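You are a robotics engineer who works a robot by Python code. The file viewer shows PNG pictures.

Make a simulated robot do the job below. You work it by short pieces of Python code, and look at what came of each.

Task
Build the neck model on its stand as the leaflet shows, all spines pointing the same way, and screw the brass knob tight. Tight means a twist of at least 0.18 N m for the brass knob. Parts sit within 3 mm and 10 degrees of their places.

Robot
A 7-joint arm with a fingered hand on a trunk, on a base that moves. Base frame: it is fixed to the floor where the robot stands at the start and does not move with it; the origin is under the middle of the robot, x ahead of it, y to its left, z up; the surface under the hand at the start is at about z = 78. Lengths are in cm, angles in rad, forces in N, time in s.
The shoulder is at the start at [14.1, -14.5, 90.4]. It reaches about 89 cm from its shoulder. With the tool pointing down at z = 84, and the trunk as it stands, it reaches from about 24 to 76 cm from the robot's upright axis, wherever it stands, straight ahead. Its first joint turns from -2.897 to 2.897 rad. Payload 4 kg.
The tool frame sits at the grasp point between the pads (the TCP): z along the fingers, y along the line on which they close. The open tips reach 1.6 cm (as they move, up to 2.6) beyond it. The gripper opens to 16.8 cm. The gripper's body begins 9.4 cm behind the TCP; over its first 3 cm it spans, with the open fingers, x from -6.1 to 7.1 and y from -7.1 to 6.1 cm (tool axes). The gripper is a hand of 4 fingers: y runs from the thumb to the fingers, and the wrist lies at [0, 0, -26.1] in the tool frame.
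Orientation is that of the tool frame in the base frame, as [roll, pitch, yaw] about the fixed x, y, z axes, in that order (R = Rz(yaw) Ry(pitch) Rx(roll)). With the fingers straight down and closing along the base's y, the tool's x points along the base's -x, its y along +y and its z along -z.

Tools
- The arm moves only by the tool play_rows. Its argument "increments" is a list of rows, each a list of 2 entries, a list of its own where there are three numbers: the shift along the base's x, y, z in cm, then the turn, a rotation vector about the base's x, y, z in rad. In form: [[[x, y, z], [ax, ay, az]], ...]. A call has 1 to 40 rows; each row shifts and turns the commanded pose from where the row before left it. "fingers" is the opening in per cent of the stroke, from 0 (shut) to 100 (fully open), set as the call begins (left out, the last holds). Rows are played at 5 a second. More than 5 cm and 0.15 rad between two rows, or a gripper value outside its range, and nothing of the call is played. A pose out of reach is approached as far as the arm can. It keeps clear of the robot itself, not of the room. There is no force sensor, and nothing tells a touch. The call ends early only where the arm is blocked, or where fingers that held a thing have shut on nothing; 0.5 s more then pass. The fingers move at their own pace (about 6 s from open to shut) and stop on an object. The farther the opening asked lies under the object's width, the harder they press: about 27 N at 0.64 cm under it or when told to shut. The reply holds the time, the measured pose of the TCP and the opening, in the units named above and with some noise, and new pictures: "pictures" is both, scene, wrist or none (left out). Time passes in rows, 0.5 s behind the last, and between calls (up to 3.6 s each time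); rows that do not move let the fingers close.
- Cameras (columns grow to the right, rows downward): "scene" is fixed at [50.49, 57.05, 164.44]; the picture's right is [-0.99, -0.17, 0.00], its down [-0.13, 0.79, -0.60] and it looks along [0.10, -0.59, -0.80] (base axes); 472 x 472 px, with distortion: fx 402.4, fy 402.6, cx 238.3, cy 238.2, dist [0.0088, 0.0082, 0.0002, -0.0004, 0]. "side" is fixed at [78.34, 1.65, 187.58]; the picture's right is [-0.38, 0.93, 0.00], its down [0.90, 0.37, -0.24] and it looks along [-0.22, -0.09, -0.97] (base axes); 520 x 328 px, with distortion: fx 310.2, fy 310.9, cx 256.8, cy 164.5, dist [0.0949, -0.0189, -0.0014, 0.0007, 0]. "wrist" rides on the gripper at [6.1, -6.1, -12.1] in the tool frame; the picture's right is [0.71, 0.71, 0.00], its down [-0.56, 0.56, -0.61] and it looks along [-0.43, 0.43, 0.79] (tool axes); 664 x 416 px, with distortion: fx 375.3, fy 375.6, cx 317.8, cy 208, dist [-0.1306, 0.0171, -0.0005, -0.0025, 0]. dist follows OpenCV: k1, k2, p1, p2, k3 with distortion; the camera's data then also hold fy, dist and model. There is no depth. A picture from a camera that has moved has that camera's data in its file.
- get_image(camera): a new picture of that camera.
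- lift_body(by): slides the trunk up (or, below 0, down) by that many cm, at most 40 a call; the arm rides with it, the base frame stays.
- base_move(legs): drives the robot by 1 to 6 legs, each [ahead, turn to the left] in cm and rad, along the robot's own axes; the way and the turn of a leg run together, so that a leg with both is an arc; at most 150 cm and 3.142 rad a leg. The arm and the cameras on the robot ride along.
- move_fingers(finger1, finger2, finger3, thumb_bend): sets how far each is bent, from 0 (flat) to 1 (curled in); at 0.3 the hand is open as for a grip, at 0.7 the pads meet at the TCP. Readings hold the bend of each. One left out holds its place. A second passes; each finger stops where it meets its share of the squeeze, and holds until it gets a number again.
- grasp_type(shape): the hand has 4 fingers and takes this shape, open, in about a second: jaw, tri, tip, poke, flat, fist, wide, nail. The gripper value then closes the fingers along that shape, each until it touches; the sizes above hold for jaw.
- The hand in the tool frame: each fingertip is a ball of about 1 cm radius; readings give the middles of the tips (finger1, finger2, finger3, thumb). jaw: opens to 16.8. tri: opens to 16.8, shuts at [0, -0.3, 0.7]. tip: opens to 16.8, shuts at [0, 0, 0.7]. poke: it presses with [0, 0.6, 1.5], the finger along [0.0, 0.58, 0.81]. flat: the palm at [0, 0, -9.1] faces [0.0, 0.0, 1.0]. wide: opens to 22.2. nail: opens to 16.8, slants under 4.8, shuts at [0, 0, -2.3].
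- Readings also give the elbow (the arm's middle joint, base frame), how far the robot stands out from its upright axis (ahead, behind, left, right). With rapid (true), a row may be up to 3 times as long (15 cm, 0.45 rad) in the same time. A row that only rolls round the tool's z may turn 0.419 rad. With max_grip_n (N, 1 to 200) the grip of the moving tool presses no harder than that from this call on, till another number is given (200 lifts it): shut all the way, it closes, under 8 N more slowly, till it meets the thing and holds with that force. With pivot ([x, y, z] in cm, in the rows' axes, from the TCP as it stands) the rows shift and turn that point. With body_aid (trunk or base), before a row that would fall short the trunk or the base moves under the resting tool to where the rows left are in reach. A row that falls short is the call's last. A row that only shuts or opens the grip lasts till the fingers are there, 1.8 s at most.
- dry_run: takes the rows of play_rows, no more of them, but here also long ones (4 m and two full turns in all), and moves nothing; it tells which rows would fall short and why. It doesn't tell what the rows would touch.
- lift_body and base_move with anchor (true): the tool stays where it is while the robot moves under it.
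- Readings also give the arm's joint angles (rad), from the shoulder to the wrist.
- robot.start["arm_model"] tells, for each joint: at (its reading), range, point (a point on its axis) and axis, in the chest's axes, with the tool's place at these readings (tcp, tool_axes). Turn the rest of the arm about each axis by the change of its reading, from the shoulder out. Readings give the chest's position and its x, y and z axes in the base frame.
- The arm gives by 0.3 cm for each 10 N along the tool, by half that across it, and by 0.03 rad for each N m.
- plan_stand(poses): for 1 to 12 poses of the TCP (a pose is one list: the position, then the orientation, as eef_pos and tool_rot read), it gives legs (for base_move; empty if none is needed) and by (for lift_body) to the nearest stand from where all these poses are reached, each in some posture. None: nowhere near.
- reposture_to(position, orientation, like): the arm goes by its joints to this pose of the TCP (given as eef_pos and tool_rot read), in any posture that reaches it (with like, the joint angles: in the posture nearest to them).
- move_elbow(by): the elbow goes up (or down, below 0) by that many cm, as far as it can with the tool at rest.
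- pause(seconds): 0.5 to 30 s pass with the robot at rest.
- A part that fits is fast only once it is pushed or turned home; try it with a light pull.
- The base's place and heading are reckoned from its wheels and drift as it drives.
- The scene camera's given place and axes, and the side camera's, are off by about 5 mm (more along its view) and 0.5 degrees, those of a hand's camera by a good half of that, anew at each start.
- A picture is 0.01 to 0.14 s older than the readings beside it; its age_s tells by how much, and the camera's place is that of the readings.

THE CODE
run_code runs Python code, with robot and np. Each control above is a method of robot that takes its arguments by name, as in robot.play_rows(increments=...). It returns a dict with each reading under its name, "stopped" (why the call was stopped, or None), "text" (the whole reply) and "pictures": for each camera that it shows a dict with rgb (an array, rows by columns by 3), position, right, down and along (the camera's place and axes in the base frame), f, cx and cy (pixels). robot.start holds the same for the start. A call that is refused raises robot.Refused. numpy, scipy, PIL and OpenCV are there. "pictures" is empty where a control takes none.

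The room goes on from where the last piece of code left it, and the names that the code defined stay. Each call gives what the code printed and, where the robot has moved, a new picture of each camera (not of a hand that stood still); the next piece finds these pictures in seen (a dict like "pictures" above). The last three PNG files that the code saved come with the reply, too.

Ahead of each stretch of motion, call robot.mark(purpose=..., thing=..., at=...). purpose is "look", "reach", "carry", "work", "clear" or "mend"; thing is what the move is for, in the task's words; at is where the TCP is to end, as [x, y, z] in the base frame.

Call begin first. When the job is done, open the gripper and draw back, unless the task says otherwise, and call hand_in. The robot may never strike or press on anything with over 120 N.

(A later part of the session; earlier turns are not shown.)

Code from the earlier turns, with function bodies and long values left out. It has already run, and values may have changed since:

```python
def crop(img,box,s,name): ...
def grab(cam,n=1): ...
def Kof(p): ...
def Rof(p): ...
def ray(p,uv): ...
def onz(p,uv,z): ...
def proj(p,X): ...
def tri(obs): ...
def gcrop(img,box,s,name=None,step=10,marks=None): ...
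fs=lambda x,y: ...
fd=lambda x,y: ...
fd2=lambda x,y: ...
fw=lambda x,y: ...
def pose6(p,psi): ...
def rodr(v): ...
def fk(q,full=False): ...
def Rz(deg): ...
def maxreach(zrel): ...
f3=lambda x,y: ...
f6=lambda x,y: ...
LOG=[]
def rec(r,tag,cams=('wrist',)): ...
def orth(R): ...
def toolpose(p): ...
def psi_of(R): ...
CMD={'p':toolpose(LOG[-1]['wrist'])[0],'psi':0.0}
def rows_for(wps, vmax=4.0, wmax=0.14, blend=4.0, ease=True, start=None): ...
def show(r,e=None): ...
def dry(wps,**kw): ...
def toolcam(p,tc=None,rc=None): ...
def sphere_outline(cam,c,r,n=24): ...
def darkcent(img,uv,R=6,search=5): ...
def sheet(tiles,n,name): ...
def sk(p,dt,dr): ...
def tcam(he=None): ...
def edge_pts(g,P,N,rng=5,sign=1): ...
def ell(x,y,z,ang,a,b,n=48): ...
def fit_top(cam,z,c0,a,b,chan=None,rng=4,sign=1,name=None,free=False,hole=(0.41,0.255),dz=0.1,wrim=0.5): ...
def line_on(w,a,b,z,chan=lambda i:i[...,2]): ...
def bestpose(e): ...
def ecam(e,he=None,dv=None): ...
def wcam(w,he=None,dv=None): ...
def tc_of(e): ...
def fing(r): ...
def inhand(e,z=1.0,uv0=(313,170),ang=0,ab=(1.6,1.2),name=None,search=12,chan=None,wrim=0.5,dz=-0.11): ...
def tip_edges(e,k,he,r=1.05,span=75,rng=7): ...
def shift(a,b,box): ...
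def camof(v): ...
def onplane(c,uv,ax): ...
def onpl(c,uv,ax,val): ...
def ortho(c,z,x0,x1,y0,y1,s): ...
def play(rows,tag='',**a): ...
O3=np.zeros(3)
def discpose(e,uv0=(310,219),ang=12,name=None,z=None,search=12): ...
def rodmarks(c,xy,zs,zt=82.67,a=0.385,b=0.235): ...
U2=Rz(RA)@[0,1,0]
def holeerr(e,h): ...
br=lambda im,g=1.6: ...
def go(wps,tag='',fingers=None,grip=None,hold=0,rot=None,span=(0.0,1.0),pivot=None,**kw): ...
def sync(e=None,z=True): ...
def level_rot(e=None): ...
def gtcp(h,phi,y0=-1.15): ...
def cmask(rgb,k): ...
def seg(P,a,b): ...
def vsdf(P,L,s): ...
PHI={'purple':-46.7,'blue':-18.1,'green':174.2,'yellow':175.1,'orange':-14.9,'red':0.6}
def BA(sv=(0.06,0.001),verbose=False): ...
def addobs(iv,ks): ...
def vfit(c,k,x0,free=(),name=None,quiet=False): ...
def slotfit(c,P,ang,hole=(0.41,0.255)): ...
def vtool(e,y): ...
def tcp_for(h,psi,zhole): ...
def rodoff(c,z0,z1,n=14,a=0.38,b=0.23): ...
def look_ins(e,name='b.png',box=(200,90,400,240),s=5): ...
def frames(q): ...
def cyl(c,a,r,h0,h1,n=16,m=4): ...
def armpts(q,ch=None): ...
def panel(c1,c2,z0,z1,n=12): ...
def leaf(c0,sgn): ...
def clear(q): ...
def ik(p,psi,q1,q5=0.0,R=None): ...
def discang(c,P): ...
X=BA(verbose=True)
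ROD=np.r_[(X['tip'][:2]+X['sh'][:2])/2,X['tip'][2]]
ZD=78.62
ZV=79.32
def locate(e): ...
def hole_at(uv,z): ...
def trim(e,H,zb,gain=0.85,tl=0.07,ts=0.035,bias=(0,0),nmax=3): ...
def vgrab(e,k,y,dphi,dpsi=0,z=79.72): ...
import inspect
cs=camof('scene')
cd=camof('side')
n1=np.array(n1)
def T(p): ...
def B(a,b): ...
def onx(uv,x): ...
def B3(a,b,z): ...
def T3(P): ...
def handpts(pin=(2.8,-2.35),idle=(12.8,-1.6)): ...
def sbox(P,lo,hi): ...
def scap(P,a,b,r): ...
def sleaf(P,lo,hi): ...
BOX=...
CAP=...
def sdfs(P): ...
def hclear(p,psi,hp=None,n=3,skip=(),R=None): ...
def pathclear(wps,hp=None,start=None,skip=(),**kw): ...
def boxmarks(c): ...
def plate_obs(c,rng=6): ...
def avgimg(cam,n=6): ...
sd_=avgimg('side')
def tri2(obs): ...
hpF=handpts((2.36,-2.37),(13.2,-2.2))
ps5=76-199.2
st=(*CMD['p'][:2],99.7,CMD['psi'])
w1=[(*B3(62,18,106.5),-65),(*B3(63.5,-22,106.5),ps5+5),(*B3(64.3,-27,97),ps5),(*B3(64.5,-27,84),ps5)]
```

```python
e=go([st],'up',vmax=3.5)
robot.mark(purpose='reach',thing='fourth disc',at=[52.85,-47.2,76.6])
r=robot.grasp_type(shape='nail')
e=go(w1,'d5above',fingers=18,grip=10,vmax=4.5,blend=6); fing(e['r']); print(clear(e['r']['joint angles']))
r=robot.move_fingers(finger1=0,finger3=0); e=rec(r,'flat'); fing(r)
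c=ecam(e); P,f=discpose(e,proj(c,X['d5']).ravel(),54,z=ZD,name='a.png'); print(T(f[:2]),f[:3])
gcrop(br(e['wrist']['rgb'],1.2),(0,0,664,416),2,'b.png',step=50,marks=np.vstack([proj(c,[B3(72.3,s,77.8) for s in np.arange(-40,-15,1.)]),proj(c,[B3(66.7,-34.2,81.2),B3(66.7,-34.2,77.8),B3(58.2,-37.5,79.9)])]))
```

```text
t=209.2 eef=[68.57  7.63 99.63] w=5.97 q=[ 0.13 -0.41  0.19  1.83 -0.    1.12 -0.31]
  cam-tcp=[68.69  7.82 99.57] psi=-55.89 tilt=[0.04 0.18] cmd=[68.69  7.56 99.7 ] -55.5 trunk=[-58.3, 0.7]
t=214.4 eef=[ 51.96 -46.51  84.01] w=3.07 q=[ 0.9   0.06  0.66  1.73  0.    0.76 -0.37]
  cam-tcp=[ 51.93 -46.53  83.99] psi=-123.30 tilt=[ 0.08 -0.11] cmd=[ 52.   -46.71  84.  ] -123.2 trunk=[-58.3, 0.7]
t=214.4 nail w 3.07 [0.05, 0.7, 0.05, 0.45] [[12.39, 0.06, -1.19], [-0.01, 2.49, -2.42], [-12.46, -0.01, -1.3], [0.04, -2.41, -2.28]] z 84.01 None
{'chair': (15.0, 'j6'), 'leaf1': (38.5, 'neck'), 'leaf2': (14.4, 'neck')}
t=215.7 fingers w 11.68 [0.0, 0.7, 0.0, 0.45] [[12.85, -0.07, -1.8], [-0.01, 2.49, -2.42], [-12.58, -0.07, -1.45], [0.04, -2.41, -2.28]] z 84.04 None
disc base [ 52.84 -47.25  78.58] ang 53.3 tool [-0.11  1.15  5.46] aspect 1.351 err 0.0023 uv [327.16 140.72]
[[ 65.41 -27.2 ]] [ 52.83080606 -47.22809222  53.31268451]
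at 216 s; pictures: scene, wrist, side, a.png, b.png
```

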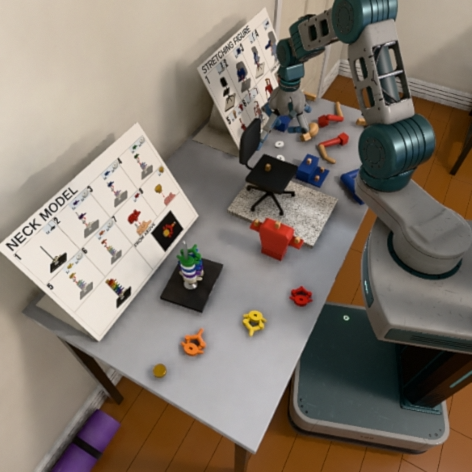

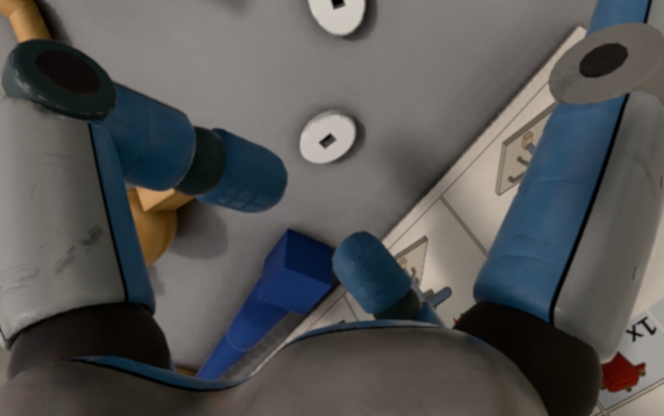

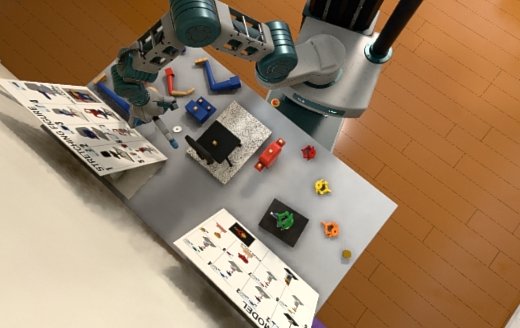

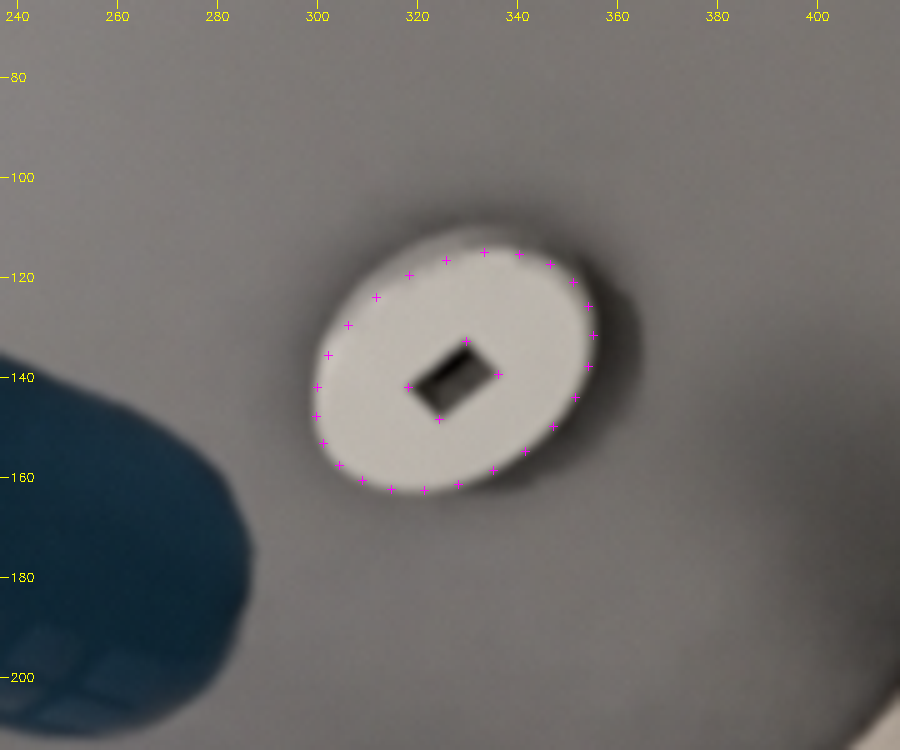

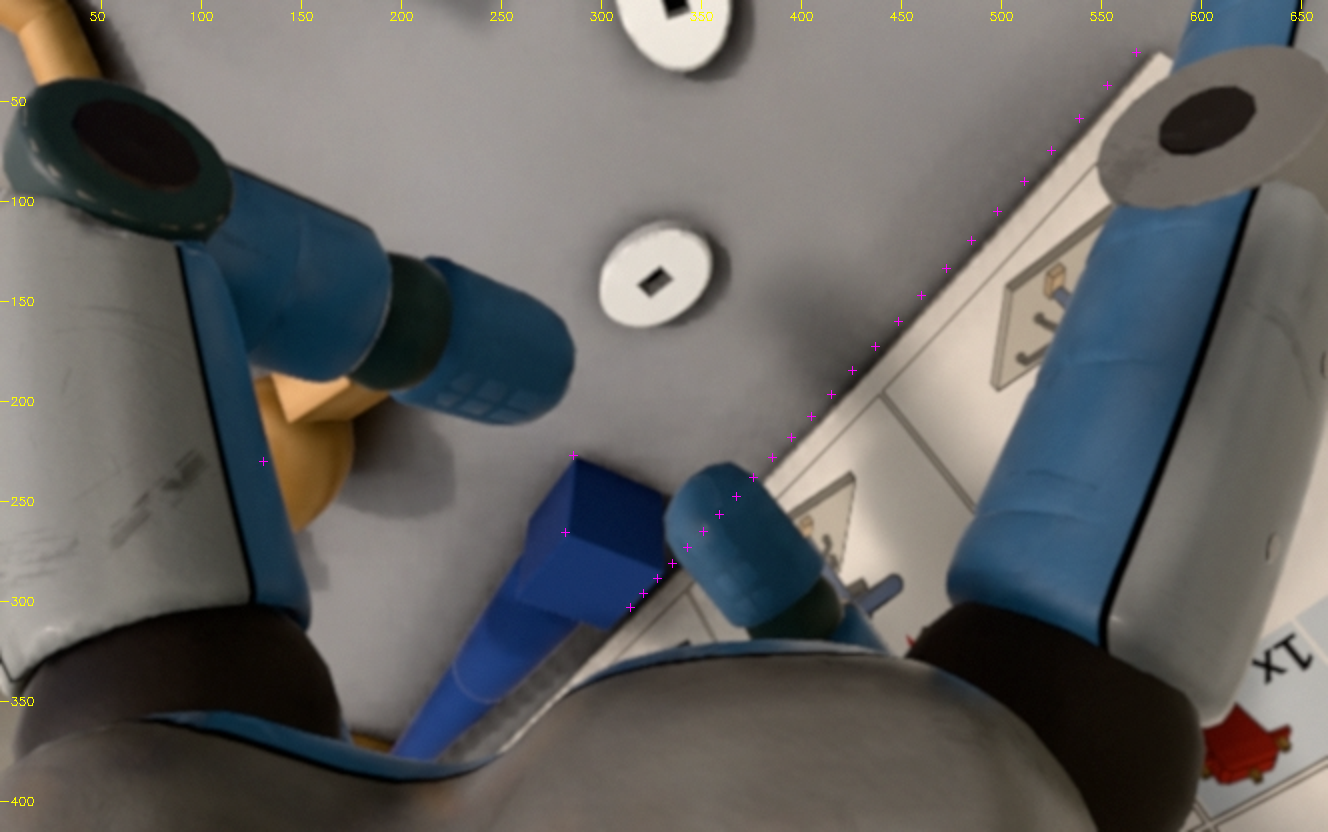

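```python
X['d5']=np.r_[f[:2],ZD]; p,R=bestpose(e); off=CMD['p'][:2]-p[:2]; g=X['d5'][:2]-0.06*n1[:2]+0.6*off; print(off)
e=go([(*g,79.5,ps5),(*g,77.4,ps5)],'d5down',vmax=2.0,grip=3); fing(e['r'])
P,f=discpose(e,(311,211),53.3,z=ZD)
```

```text
[ 0.07023884 -0.190249  ]
t=217.4 eef=[ 52.71 -47.17  77.47] w=11.83 q=[ 0.89  0.06  0.86  1.64  0.    0.64 -0.37]
  cam-tcp=[ 52.92 -47.13  77.36] psi=-123.26 tilt=[ 0.15 -0.09] cmd=[ 52.82 -47.32  77.4 ] -123.2 trunk=[-58.3, 0.7]
t=217.4 fingers w 11.83 [0.0, 0.7, 0.0, 0.45] [[13.11, -0.02, -1.99], [-0.01, 2.49, -2.42], [-12.75, 0.04, -1.54], [0.04, -2.41, -2.28]] z 77.47 None
disc base [ 52.83 -47.09  78.73] ang 54.8 tool [ 0.1  -0.05 -1.33] aspect 1.353 err 0.0019 uv [312.38 205.06]
at 217 s; pictures: scene, wrist, side
```

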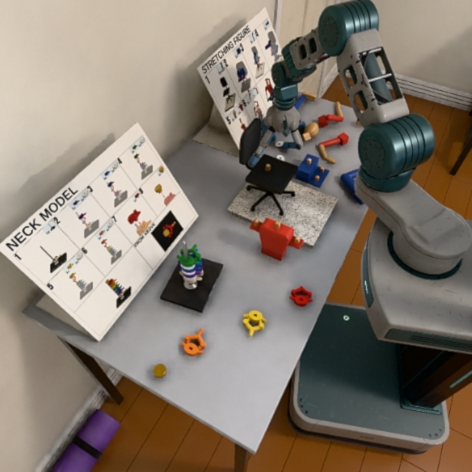

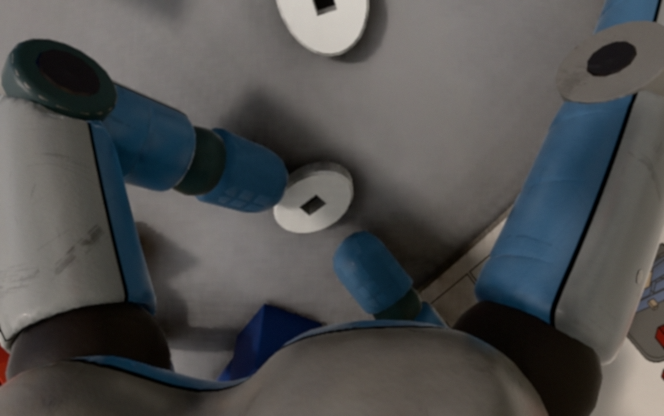

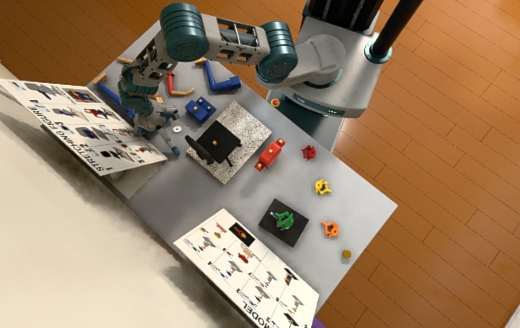

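```python
p,R=bestpose(e); d=R@np.array([0.06,-0.08,0])
e=play([([d[0],d[1],-0.4],O3),([0,0,-0.4],O3),([0,0,-0.35],O3),(O3,O3)],'d5touch'); fing(e['r'])
P,f=discpose(e,(311,220),54,z=ZD); h=hole_at(proj(ecam(e),P).ravel(),-2.08); print(h)
if abs(h[0])<0.09 and abs(h[1])<0.2 and bestpose(e)[0][2]<76.74:
    e=play([([0,0,-0.27],O3)]*2+[(O3,O3)]*3,'d5grip',fingers=0,max_grip_n=3); fing(e['r'])
    P,f=discpose(e,(311,222),54,z=ZD,name='a.png')
```

```text
t=218.4 eef=[ 52.92 -47.2   76.75] w=11.95 q=[ 0.88  0.06  0.88  1.64  0.01  0.61 -0.37]
  cam-tcp=[ 53.   -47.17  76.68] psi=-123.30 tilt=[-0.06 -0.82] cmd=[ 52.78 -47.23  76.25] -123.2 trunk=[-58.3, 0.7]
t=218.4 fingers w 11.95 [0.0, 0.7, 0.0, 0.45] [[13.17, -0.03, -2.14], [-0.01, 2.49, -2.42], [-12.92, -0.03, -1.85], [0.04, -2.41, -2.28]] z 76.75 None
disc base [ 52.89 -47.14  78.68] ang 54.4 tool [ 0.   -0.07 -2.01] aspect 1.342 err 0.0021 uv [309.81 218.26]
[ 0.04607161 -0.11094755 -2.08      ]
t=219.5 eef=[ 52.94 -46.98  76.69] w=2.08 q=[ 0.88  0.06  0.88  1.64  0.    0.61 -0.37]
  cam-tcp=[ 53.02 -47.05  76.52] psi=-123.27 tilt=[ 0.31 -0.61] cmd=[ 52.78 -47.23  75.71] -123.2 trunk=[-58.3, 0.7]
t=219.5 nail w 2.08 [0.0, 0.73, 0.0, 0.51] [[13.2, 0.01, -2.15], [-0.04, 2.08, -2.34], [-13.0, 0.01, -1.91], [0.03, -1.87, -2.4]] z 76.69 None
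disc base [ 52.98 -47.22  78.61] ang 54.5 tool [-0.09  0.07 -2.04] aspect 1.368 err 0.0023 uv [310.87 222.49]
at 220 s; pictures: scene, wrist, side, a.png
```

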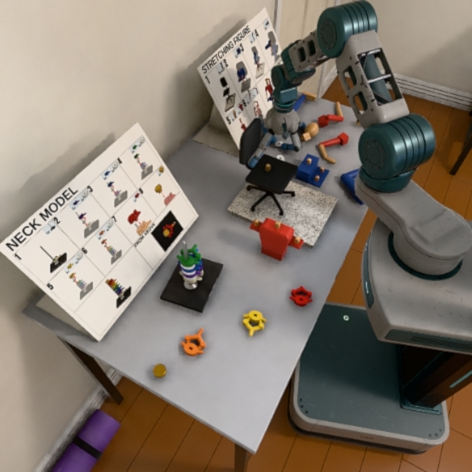

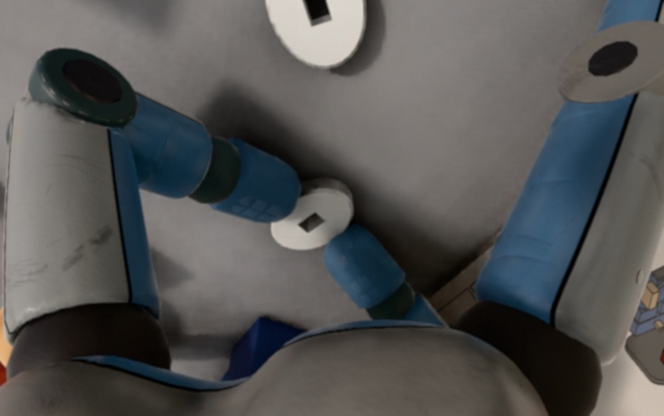

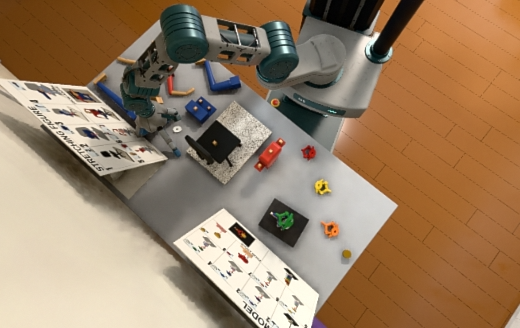

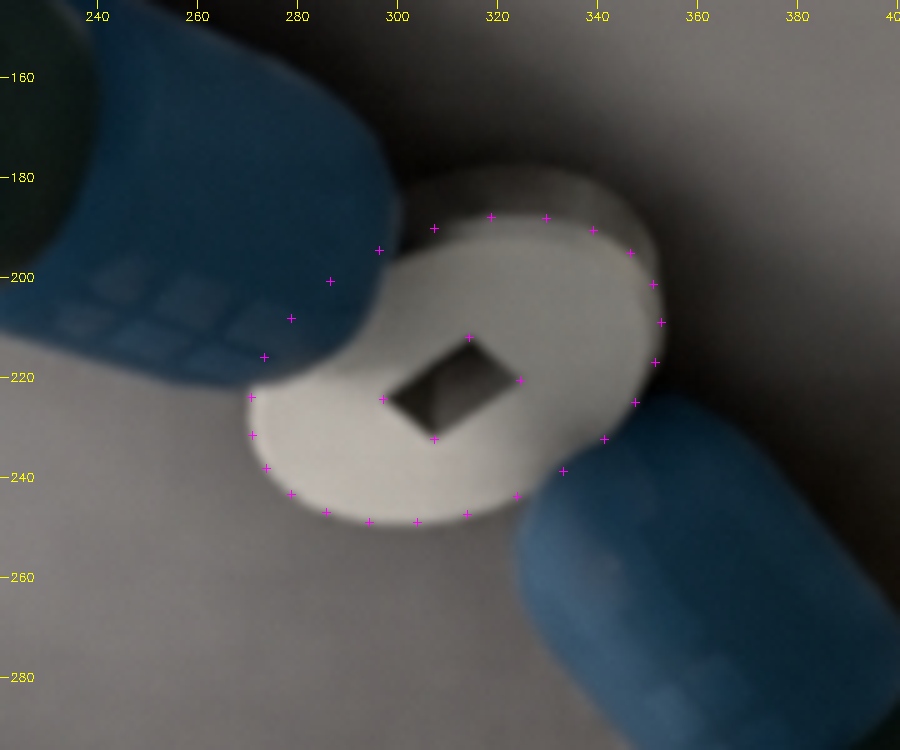

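```python
robot.mark(purpose='carry',thing='fourth disc',at=[float(ROD[0]),float(ROD[1]),89.3])
e=play([([0,0,0.2],O3)]*10,'d5lift'); fing(e['r']); p,R=bestpose(e)
P,f=discpose(e,(311,222),54,z=p[2]+2.05,name='a.png')
```

```text
t=222.0 eef=[ 52.84 -47.05  77.77] w=2.03 q=[ 0.88  0.06  0.85  1.65  0.    0.64 -0.37]
  cam-tcp=[ 52.91 -47.01  77.82] psi=-123.28 tilt=[ 0.07 -0.07] cmd=[ 52.78 -47.23  77.71] -123.2 trunk=[-58.3, 0.7]
t=222.0 nail w 2.03 [0.08, 0.73, 0.07, 0.51] [[12.13, 0.03, -1.08], [-0.04, 2.08, -2.34], [-12.18, 0.09, -0.98], [0.03, -1.87, -2.4]] z 77.77 None
disc base [ 52.89 -47.25  79.72] ang 53.5 tool [-0.13  0.12 -1.95] aspect 1.379 err 0.0032 uv [311.23 222.3 ]
at 222 s; pictures: scene, wrist, side, a.png
```

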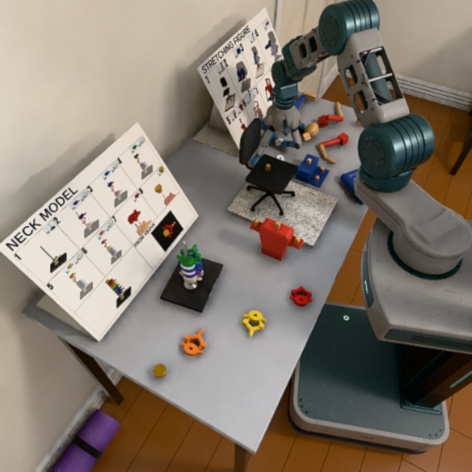

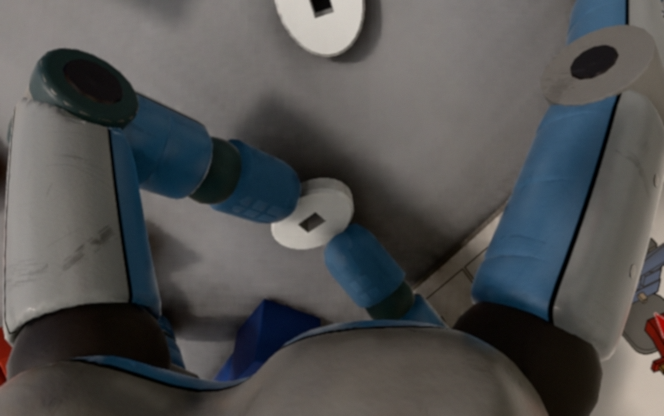

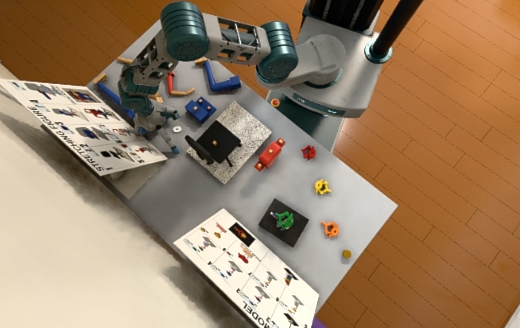

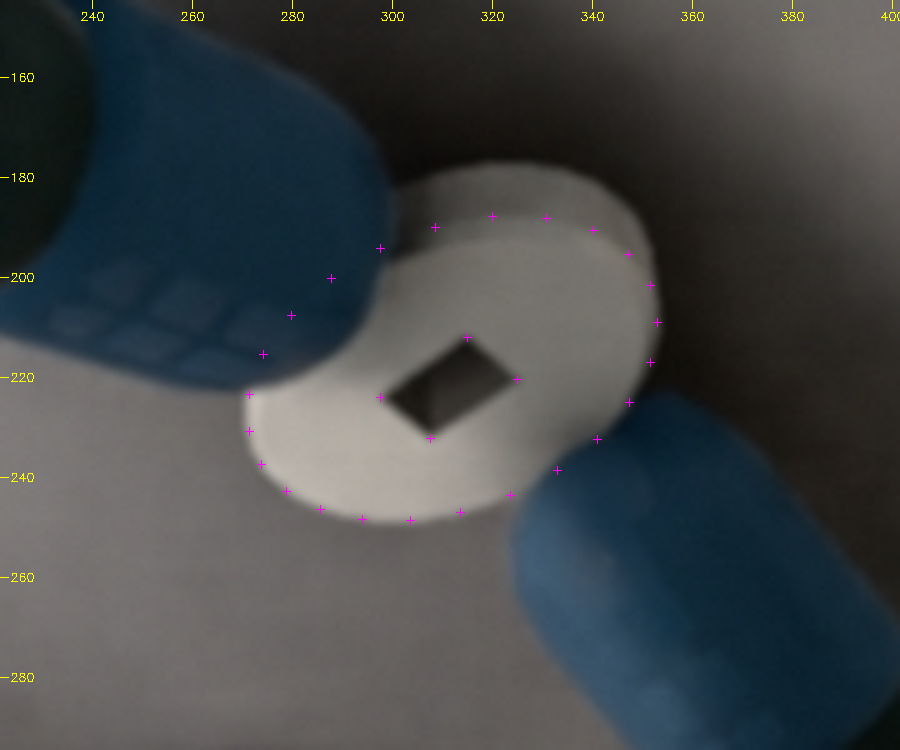

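```python
HOLE=hole_at((311.2,222.3),-2.06); psi=-187.9; t=tcp_for(HOLE,psi,ROD[2]+3.3)
w=[(*B3(65,-27,86),ps5),(*B3(64.5,-23,105.3),ps5-12),(*B3(63,20,105.3),psi+5),(t[0],t[1],101,psi),(*t,psi)]
pathclear(w,handpts((2,-2.35),(11.3,-0.3)),vmax=2.9,blend=6)
e=go(w,'d5hover',vmax=2.9,blend=6); fing(e['r']); p,R=bestpose(e)
P,f=discpose(e,(311,222),-10.4,z=p[2]+2.06); HOLE=hole_at(proj(ecam(e),P).ravel(),-2.06); print(HOLE)
H=holeerr(e,HOLE); look_ins(e,box=(220,120,420,270))
```

```text
31 rows [(0.87, 'leaf2', 'f2p', 0), (1.09, 'head', 'f3d', 1), (2.35, 'pelvis', 'thp', 0), (2.77, 'legblock', 'f3d', 0), (2.85, 'rod', 'f2d', 30)]
t=228.7 eef=[69.25  9.13 97.84] w=2.02 q=[-0.21  0.06  0.21  1.87 -0.01  1.06  1.87]
  cam-tcp=[69.33  9.19 97.75] psi=171.92 tilt=[-0.08  0.24] cmd=[69.13  9.02 97.75] -187.9 trunk=[-58.3, 0.7]
t=228.7 nail w 2.02 [0.11, 0.73, 0.17, 0.51] [[11.74, -0.03, -0.61], [-0.04, 2.08, -2.34], [-11.18, 0.01, -0.29], [0.03, -1.87, -2.4]] z 97.84 None
disc base [69.19  9.05 99.78] ang -11.5 tool [-0.1  0.1 -2. ] aspect 1.374 err 0.0017 uv [311.26 222.39]
[-0.06349419  0.0657381  -2.06      ]
hole [69.228  9.146 99.845] err long 0.130 short 0.210 dv [-0.005  0.068] {2: 17, 3: 16}
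at 229 s; pictures: scene, wrist, side, b.png
```

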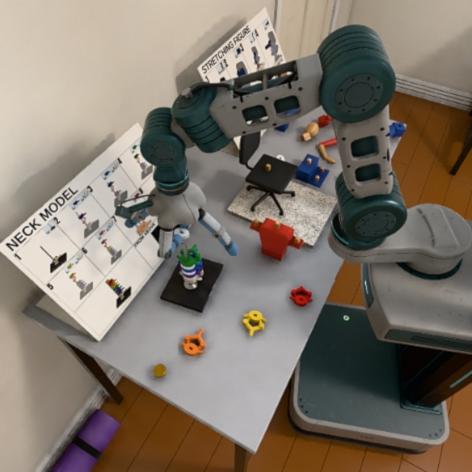

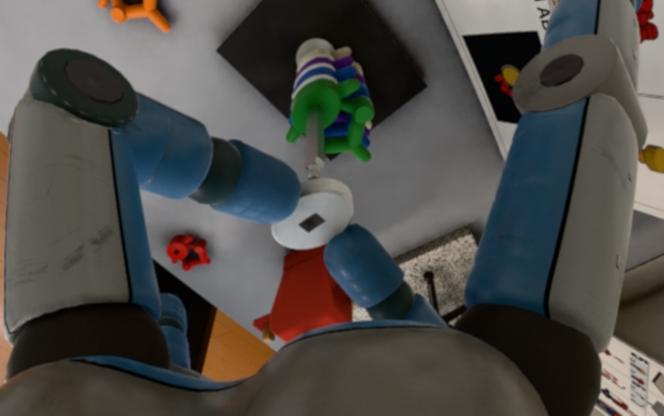

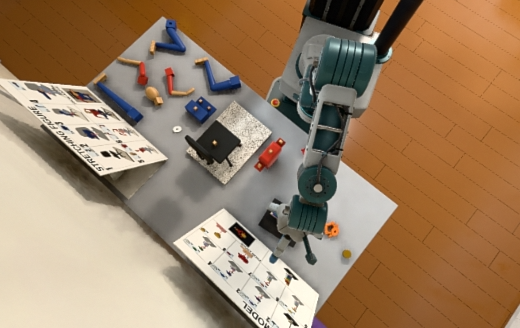

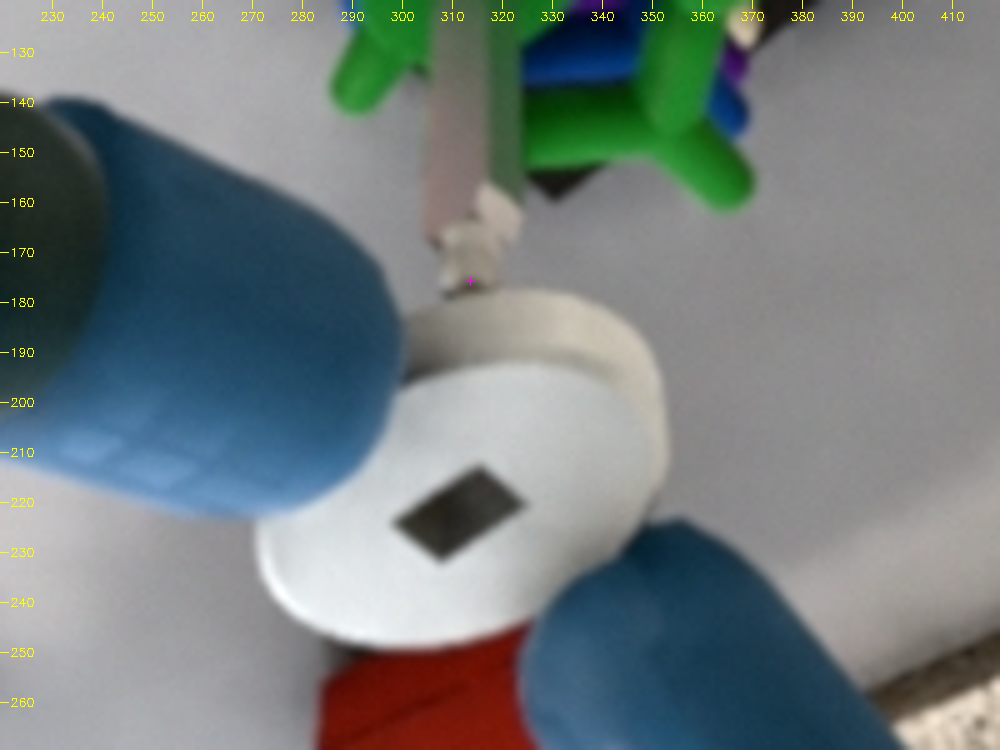

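```python
c_=-0.6*(H-ROD)
e=play([([c_[0],c_[1],-0.8],[0,0,0.01]),([0,0,-0.8],O3),([0,0,-0.45],O3)],'d5near'); H=holeerr(e,HOLE)
e,H,ok=trim(e,H,0.8,ts=0.04,tl=0.08,gain=0.7); print(ok)
if ok:
    n=int(round((H[2]-96.4)/0.22)); e=play([([0,0,-0.22],O3)]*n,'d5stud'); fing(e['r']); H=holeerr(e,HOLE)
look_ins(e,box=(240,150,390,270),s=6)
```

```text
t=229.7 eef=[69.03  9.14 95.68] w=2.02 q=[-0.22  0.05  0.24  1.91  0.01  0.99  1.86]
  cam-tcp=[69.23  9.2  95.73] psi=172.40 tilt=[-0.14 -0.28] cmd=[69.03  8.91 95.7 ] -187.3 trunk=[-58.3, 0.7]
hole [69.133  9.161 97.757] err long 0.035 short 0.208 dv [0.071 0.058] {2: 17, 3: 14}
t=230.2 eef=[69.1   9.11 95.51] w=2.02 q=[-0.22  0.06  0.24  1.92  0.01  0.98  1.86]
  cam-tcp=[69.2   9.05 95.45] psi=172.42 tilt=[-0.11 -0.33] cmd=[68.98  8.77 95.55] -187.3 trunk=[-58.3, 0.7]
hole [69.16   9.075 97.534] err long 0.077 short 0.128 dv [0.075 0.07 ] {2: 17, 3: 14}
t=230.8 eef=[69.04  8.81 95.45] w=2.02 q=[-0.21  0.06  0.24  1.92  0.01  0.98  1.86]
  cam-tcp=[69.06  8.91 95.45] psi=172.44 tilt=[-0.03 -0.18] cmd=[68.91  8.69 95.51] -187.3 trunk=[-58.3, 0.7]
hole [69.029  8.916 97.524] err long -0.024 short -0.052 dv [0.043 0.099] {2: 16, 3: 14}
t=231.0 eef=[69.04  8.81 95.45] w=2.02 q=[-0.21  0.06  0.24  1.92  0.01  0.98  1.86]
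  cam-tcp=[69.06  8.91 95.45] psi=172.44 tilt=[-0.03 -0.18] cmd=[68.94  8.72 95.47] -187.3 trunk=[-58.3, 0.7]
hole [69.023  8.92  97.524] err long -0.030 short -0.050 dv [0.038 0.103] {2: 16, 3: 14}
True
t=232.5 eef=[69.09  8.89 94.32] w=2.04 q=[-0.21  0.06  0.26  1.94  0.01  0.94  1.85]
  cam-tcp=[69.12  8.91 94.19] psi=172.39 tilt=[-0.15 -0.47] cmd=[68.94  8.72 94.37] -187.3 trunk=[-58.3, 0.7]
t=232.5 nail w 2.04 [0.11, 0.73, 0.17, 0.51] [[11.74, -0.03, -0.61], [-0.04, 2.08, -2.34], [-11.18, 0.01, -0.29], [0.03, -1.87, -2.4]] z 94.32 None
hole [69.059  8.927 96.343] err long 0.003 short -0.036 dv [0.025 0.106] {2: 16, 3: 14}
at 232 s; pictures: scene, wrist, side, b.png
```

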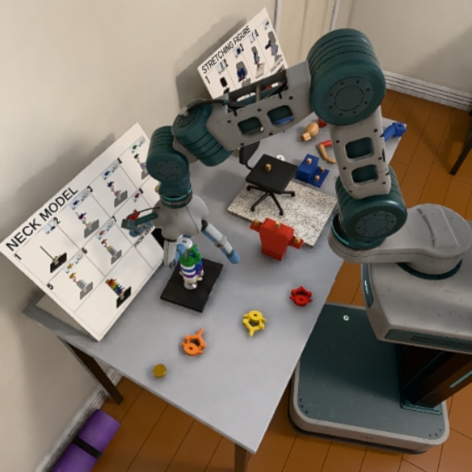

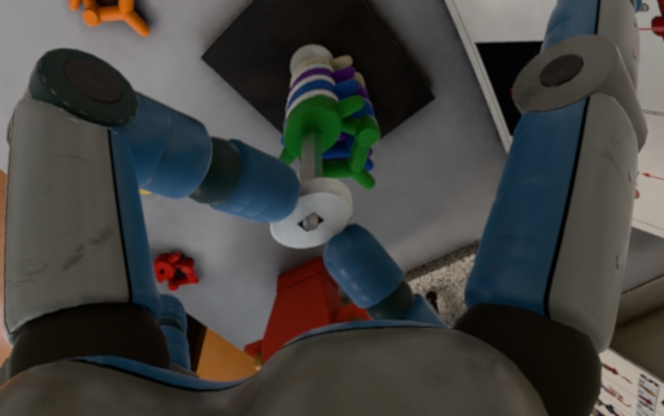

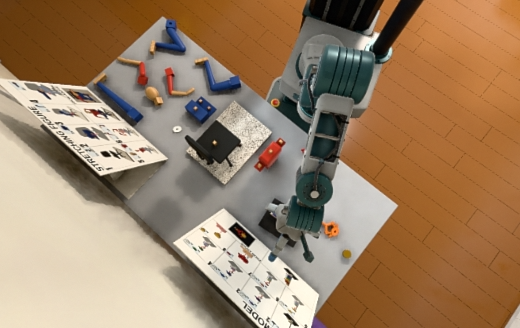

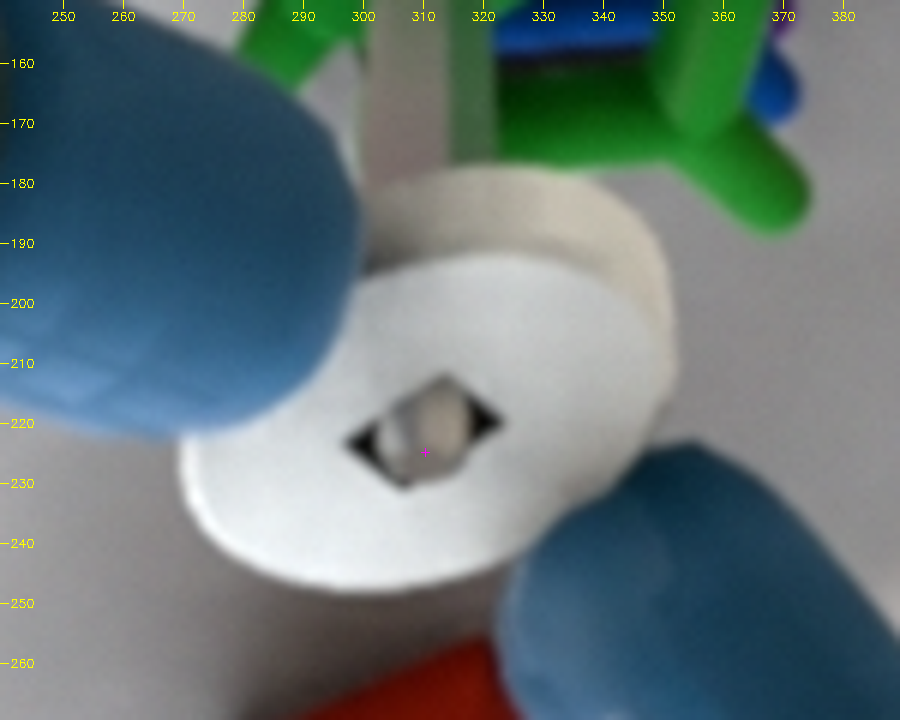

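```python
rows=[([0,0,-0.22],O3)]*4+[([0,0,-0.5],O3)]+[([0,0,-1.0],O3)]*3+[([0,0,-0.35],O3)]
e=play(rows,'d5slide'); fing(e['r']); H=holeerr(e,HOLE)
robot.mark(purpose='clear',thing='fourth disc',at=[float(CMD['p'][0]),float(CMD['p'][1]),99.7])
e=play([(O3,O3)]*2,'d5rel',fingers=27,max_grip_n=10); fing(e['r']); locate(e); look_ins(e,box=(220,120,420,300))
g=gtcp(X['yellow'],PHI['yellow'],-1.33); print(g,T(g))
st=(*CMD['p'][:2],99.7,CMD['psi'])
dry([st,(g[0]+2,g[1]-1,99.7,-220),(*g,79.7,-229.9)],vmax=12,wmax=0.4)
```

```text
t=234.6 eef=[69.04  8.99 89.51] w=2.04 q=[-0.22  0.06  0.36  1.99  0.01  0.79  1.86]
  cam-tcp=[69.09  9.06 89.58] psi=172.34 tilt=[-0.1  -0.37] cmd=[68.94  8.72 89.64] -187.3 trunk=[-58.3, 0.7]
t=234.6 nail w 2.04 [0.11, 0.73, 0.17, 0.51] [[11.74, -0.03, -0.61], [0.04, 1.88, -2.42], [-11.18, 0.01, -0.29], [0.03, -1.87, -2.4]] z 89.51 None
hole [69.071  8.981 91.581] err long 0.006 short 0.019 dv [0.082 0.057] {2: 12, 3: 14}
t=236.1 eef=[69.02  8.99 89.51] w=4.59 q=[-0.22  0.06  0.36  1.99  0.01  0.79  1.86]
  cam-tcp=[69.08  9.06 89.57] psi=172.36 tilt=[-0.03 -0.32] cmd=[68.94  8.72 89.64] -187.3 trunk=[-58.3, 0.7]
t=236.1 nail w 4.59 [0.05, 0.65, 0.05, 0.45] [[12.44, -0.02, -1.23], [0.04, 3.22, -2.22], [-12.36, -0.05, -1.23], [0.04, -3.31, -2.31]] z 89.51 None
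[52.44849871 16.18984193] [[44.18 32.54]]
every row is in reach
fingertips at the last pose, as now bent (base frame): [[60.5, 6.8, 80.9], [50.1, 14.3, 82.0], [44.7, 25.8, 80.9], [55.1, 18.5, 82.0]]
at 236 s; pictures: scene, wrist, side, b.png
```

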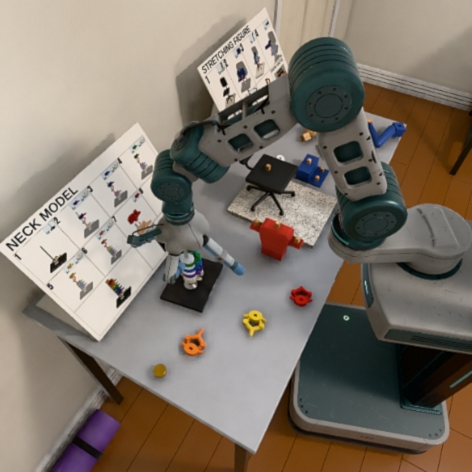

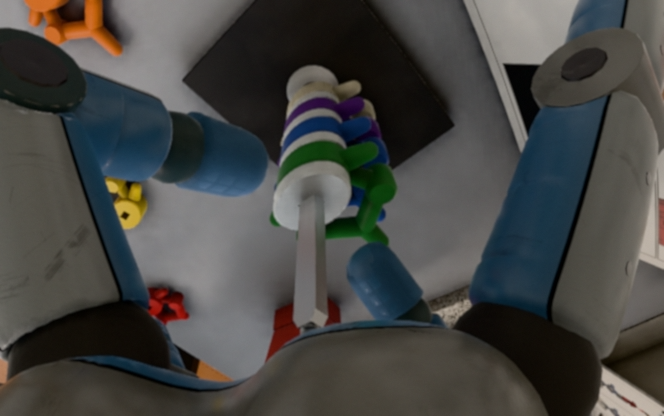

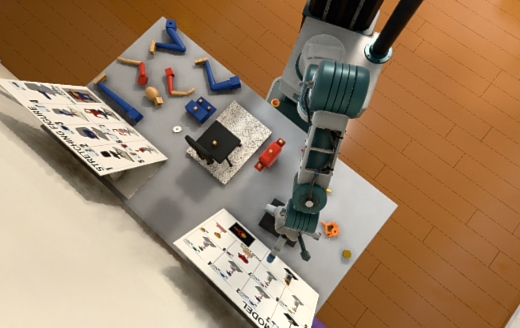

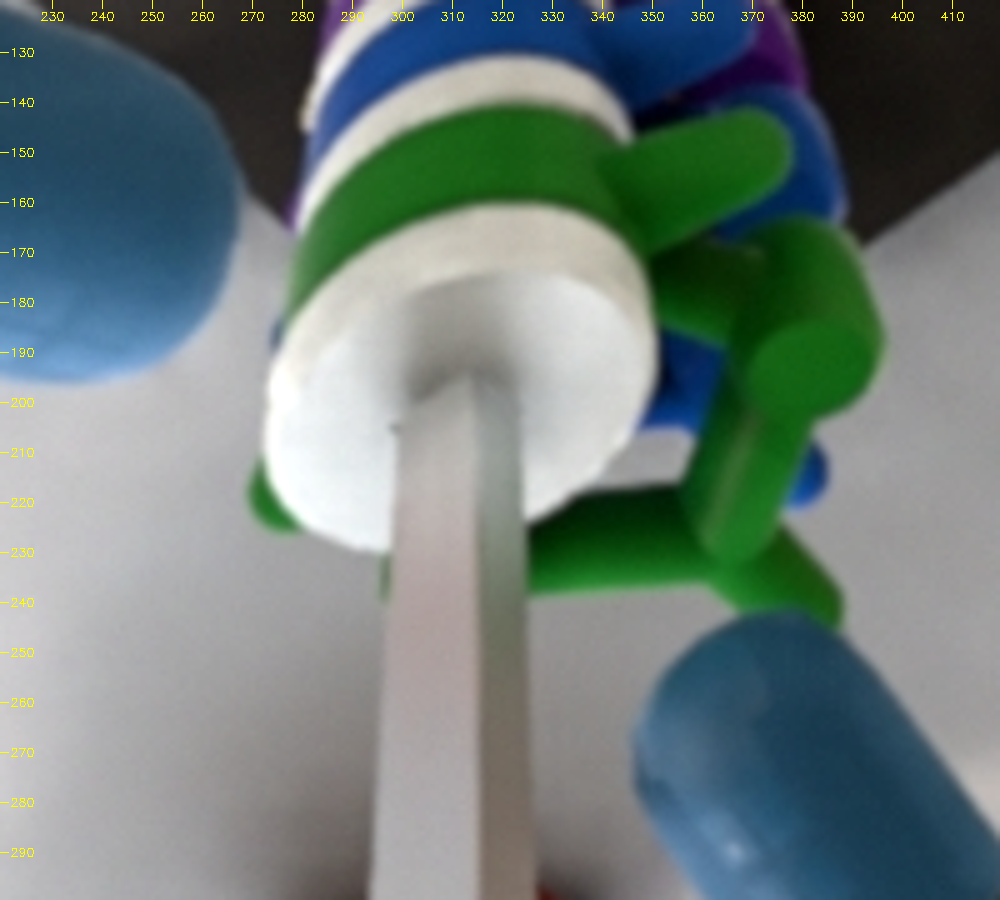

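```python
CAP['spine']=((*T(ROD)[0],89),(*T(ROD-4.5*U2)[0],89),1.7)
e=go([st],'up',vmax=3.5)
robot.mark(purpose='reach',thing='yellow vertebra',at=[float(g[0]),float(g[1]),79.7])
r=robot.grasp_type(shape='jaw')
psi=-229.9
w=[(g[0]+1,g[1]-.5,100.2,psi+8),(g[0],g[1],84,psi)]
for r_ in (4,6,8): pathclear(w,handpts((r_,0.7),(r_,0.7)),vmax=3.2)
e=go(w,'Yabove',fingers=36,grip=10,vmax=3.2); fing(e['r'])
y=vfit(ecam(e),'yellow',(*X['yellow'][:2],ZV,PHI['yellow']),name='a.png'); vtool(e,y)
```

```text
t=237.6 eef=[69.16  8.74 99.77] w=4.59 q=[-0.22  0.07  0.18  1.85  0.01  1.12  1.85]
  cam-tcp=[69.14  8.85 99.8 ] psi=172.37 tilt=[ 0.06 -0.36] cmd=[68.94  8.72 99.7 ] -187.3 trunk=[-58.3, 0.7]
12 rows [(1.44, 'rod', 'f1d', 1), (7.27, 'spine', 'f2d', 0), (10.76, 'torso', 'f2p', 10), (14.94, 'leaf1', 'f1p', 0), (20.12, 'back', 'f2p', 0)]
12 rows [(1.49, 'rod', 'f1d', 2), (7.4, 'spine', 'f2d', 0), (10.11, 'torso', 'f2p', 10), (13.56, 'leaf1', 'f1d', 0), (19.35, 'back', 'f2p', 0)]
12 rows [(1.54, 'rod', 'f1d', 3), (7.48, 'spine', 'f1d', 3), (9.82, 'torso', 'f2p', 10), (11.86, 'leaf1', 'f1d', 0), (18.92, 'plate', 'f2d', 11)]
t=241.4 eef=[52.31 16.51 83.93] w=6.1 q=[-0.75  0.54  0.19  2.54 -0.    0.41  2.66]
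  cam-tcp=[52.47 16.52 83.98] psi=129.84 tilt=[-0.25  0.05] cmd=[52.45 16.19 84.  ] -229.9 trunk=[-58.3, 0.7]
t=241.4 jaw w 6.1 [0.55, 0.56, 0.55, 0.55] [[3.92, -0.02, 0.78], [-0.03, 3.92, 0.58], [-3.96, 0.01, 0.66], [0.02, -3.85, 0.66]] z 83.93 None
yellow xyz [52.216 14.9   79.32 ] phi 175.2 tilt [0. 0.] n 148 med 0.041
  in tool [1.106 1.109 4.642] slot [1.108 1.109 4.642] ang 174.3 half [0.405 0.253] uv [344.88 132.45] phi-psi 45.3
at 241 s; pictures: scene, wrist, side, a.png
```

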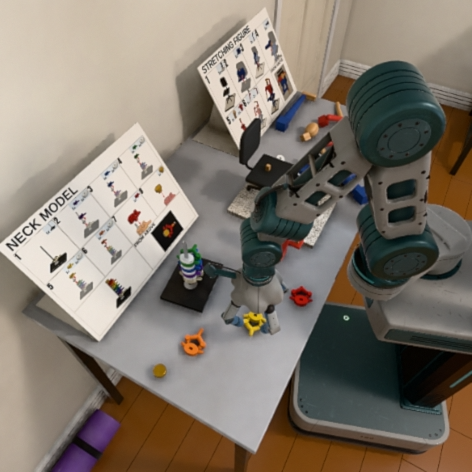

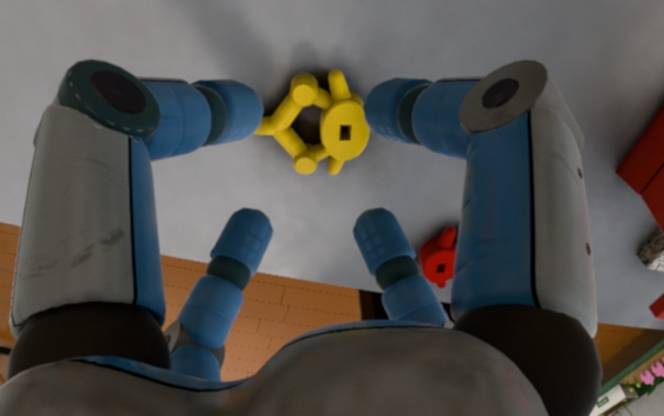

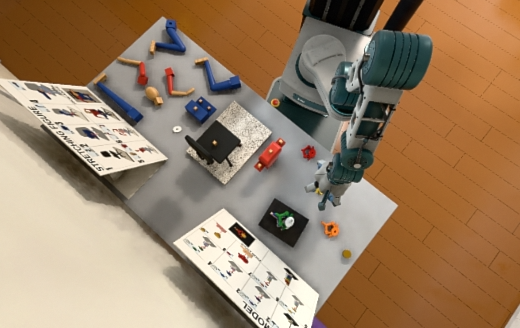

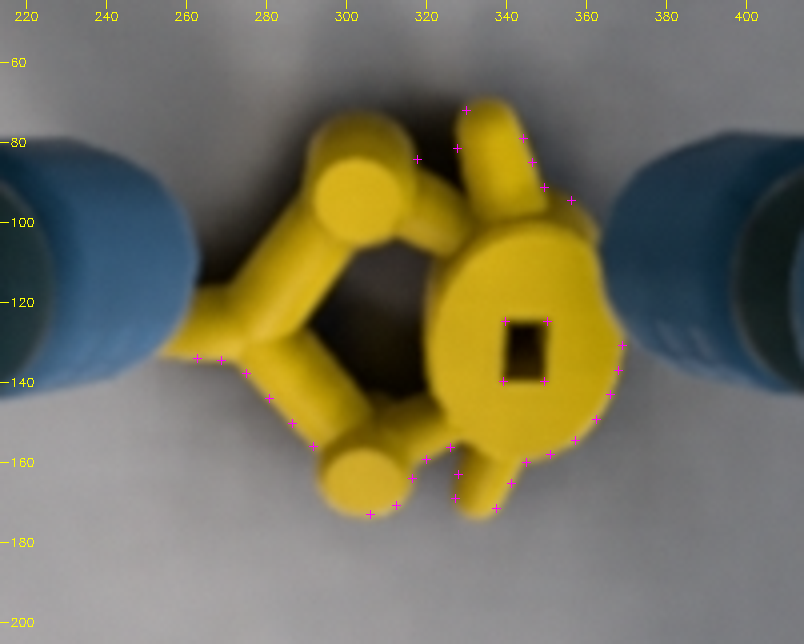

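```python
e,HOLE,y=vgrab(e,'yellow',y,45); print(HOLE)
```

```text
t=242.7 eef=[52.51 16.22 79.71] w=6.1 q=[-0.86  0.71  0.4   2.49 -0.    0.26  2.6 ]
  cam-tcp=[52.53 16.17 79.74] psi=129.85 tilt=[-0.17 -0.05] cmd=[52.33 16.23 79.72] -229.8 trunk=[-58.3, 0.7]
t=242.7 jaw w 6.1 [0.56, 0.56, 0.55, 0.55] [[3.95, -0.04, 0.58], [-0.03, 3.92, 0.58], [-3.96, 0.01, 0.66], [0.02, -3.85, 0.66]] z 79.71 None
yellow xyz [52.347 14.862 79.32 ] phi 175.3 tilt [0. 0.] n 221 med 0.043
  in tool [0.923 0.985 0.392] slot [0.879 1.055 0.393] ang 173.8 half [0.406 0.256] uv [346.16 183.41] phi-psi 45.4
t=244.5 eef=[52.53 16.24 79.68] w=4.14 q=[-0.86  0.71  0.4   2.48 -0.    0.26  2.6 ]
  cam-tcp=[52.56 16.19 79.72] psi=129.86 tilt=[-0.19 -0.04] cmd=[52.33 16.23 79.72] -229.8 trunk=[-58.3, 0.7]
t=244.5 jaw w 4.14 [0.6, 0.6, 0.61, 0.6] [[2.95, -0.01, 0.61], [-0.01, 2.95, 0.63], [-2.81, -0.08, 0.67], [0.04, -2.81, 0.6]] z 79.68 None
yellow xyz [52.506 14.822 79.32 ] phi 175.4 tilt [0. 0.] n 137 med 0.049
  in tool [1.038 0.939 0.379] slot [0.964 1.014 0.38 ] ang 173.7 half [0.407 0.257] uv [347.06 181.73] phi-psi 45.5
t=245.7 eef=[52.44 16.09 81.28] w=4.14 q=[-0.99  0.91  0.36  2.43 -0.    0.35  2.53]
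  cam-tcp=[52.56 16.14 81.24] psi=129.93 tilt=[-0.26  0.25] cmd=[52.33 16.23 81.3 ] -229.8 trunk=[-58.3, 0.7]
t=245.7 jaw w 4.14 [0.6, 0.6, 0.61, 0.6] [[2.95, -0.01, 0.61], [-0.01, 2.95, 0.63], [-2.81, -0.08, 0.67], [0.04, -2.81, 0.6]] z 81.28 None
yellow xyz [52.345 14.718 80.875] phi 174.4 tilt [0. 0.] n 135 med 0.034
  in tool [0.952 1.024 0.387] slot [0.959 1.019 0.387] ang 173.4 half [0.409 0.257] uv [347.05 181.77] phi-psi 44.5
[0.95942333 1.01892821 0.38672168]
at 246 s; pictures: scene, wrist, side, b.png
```

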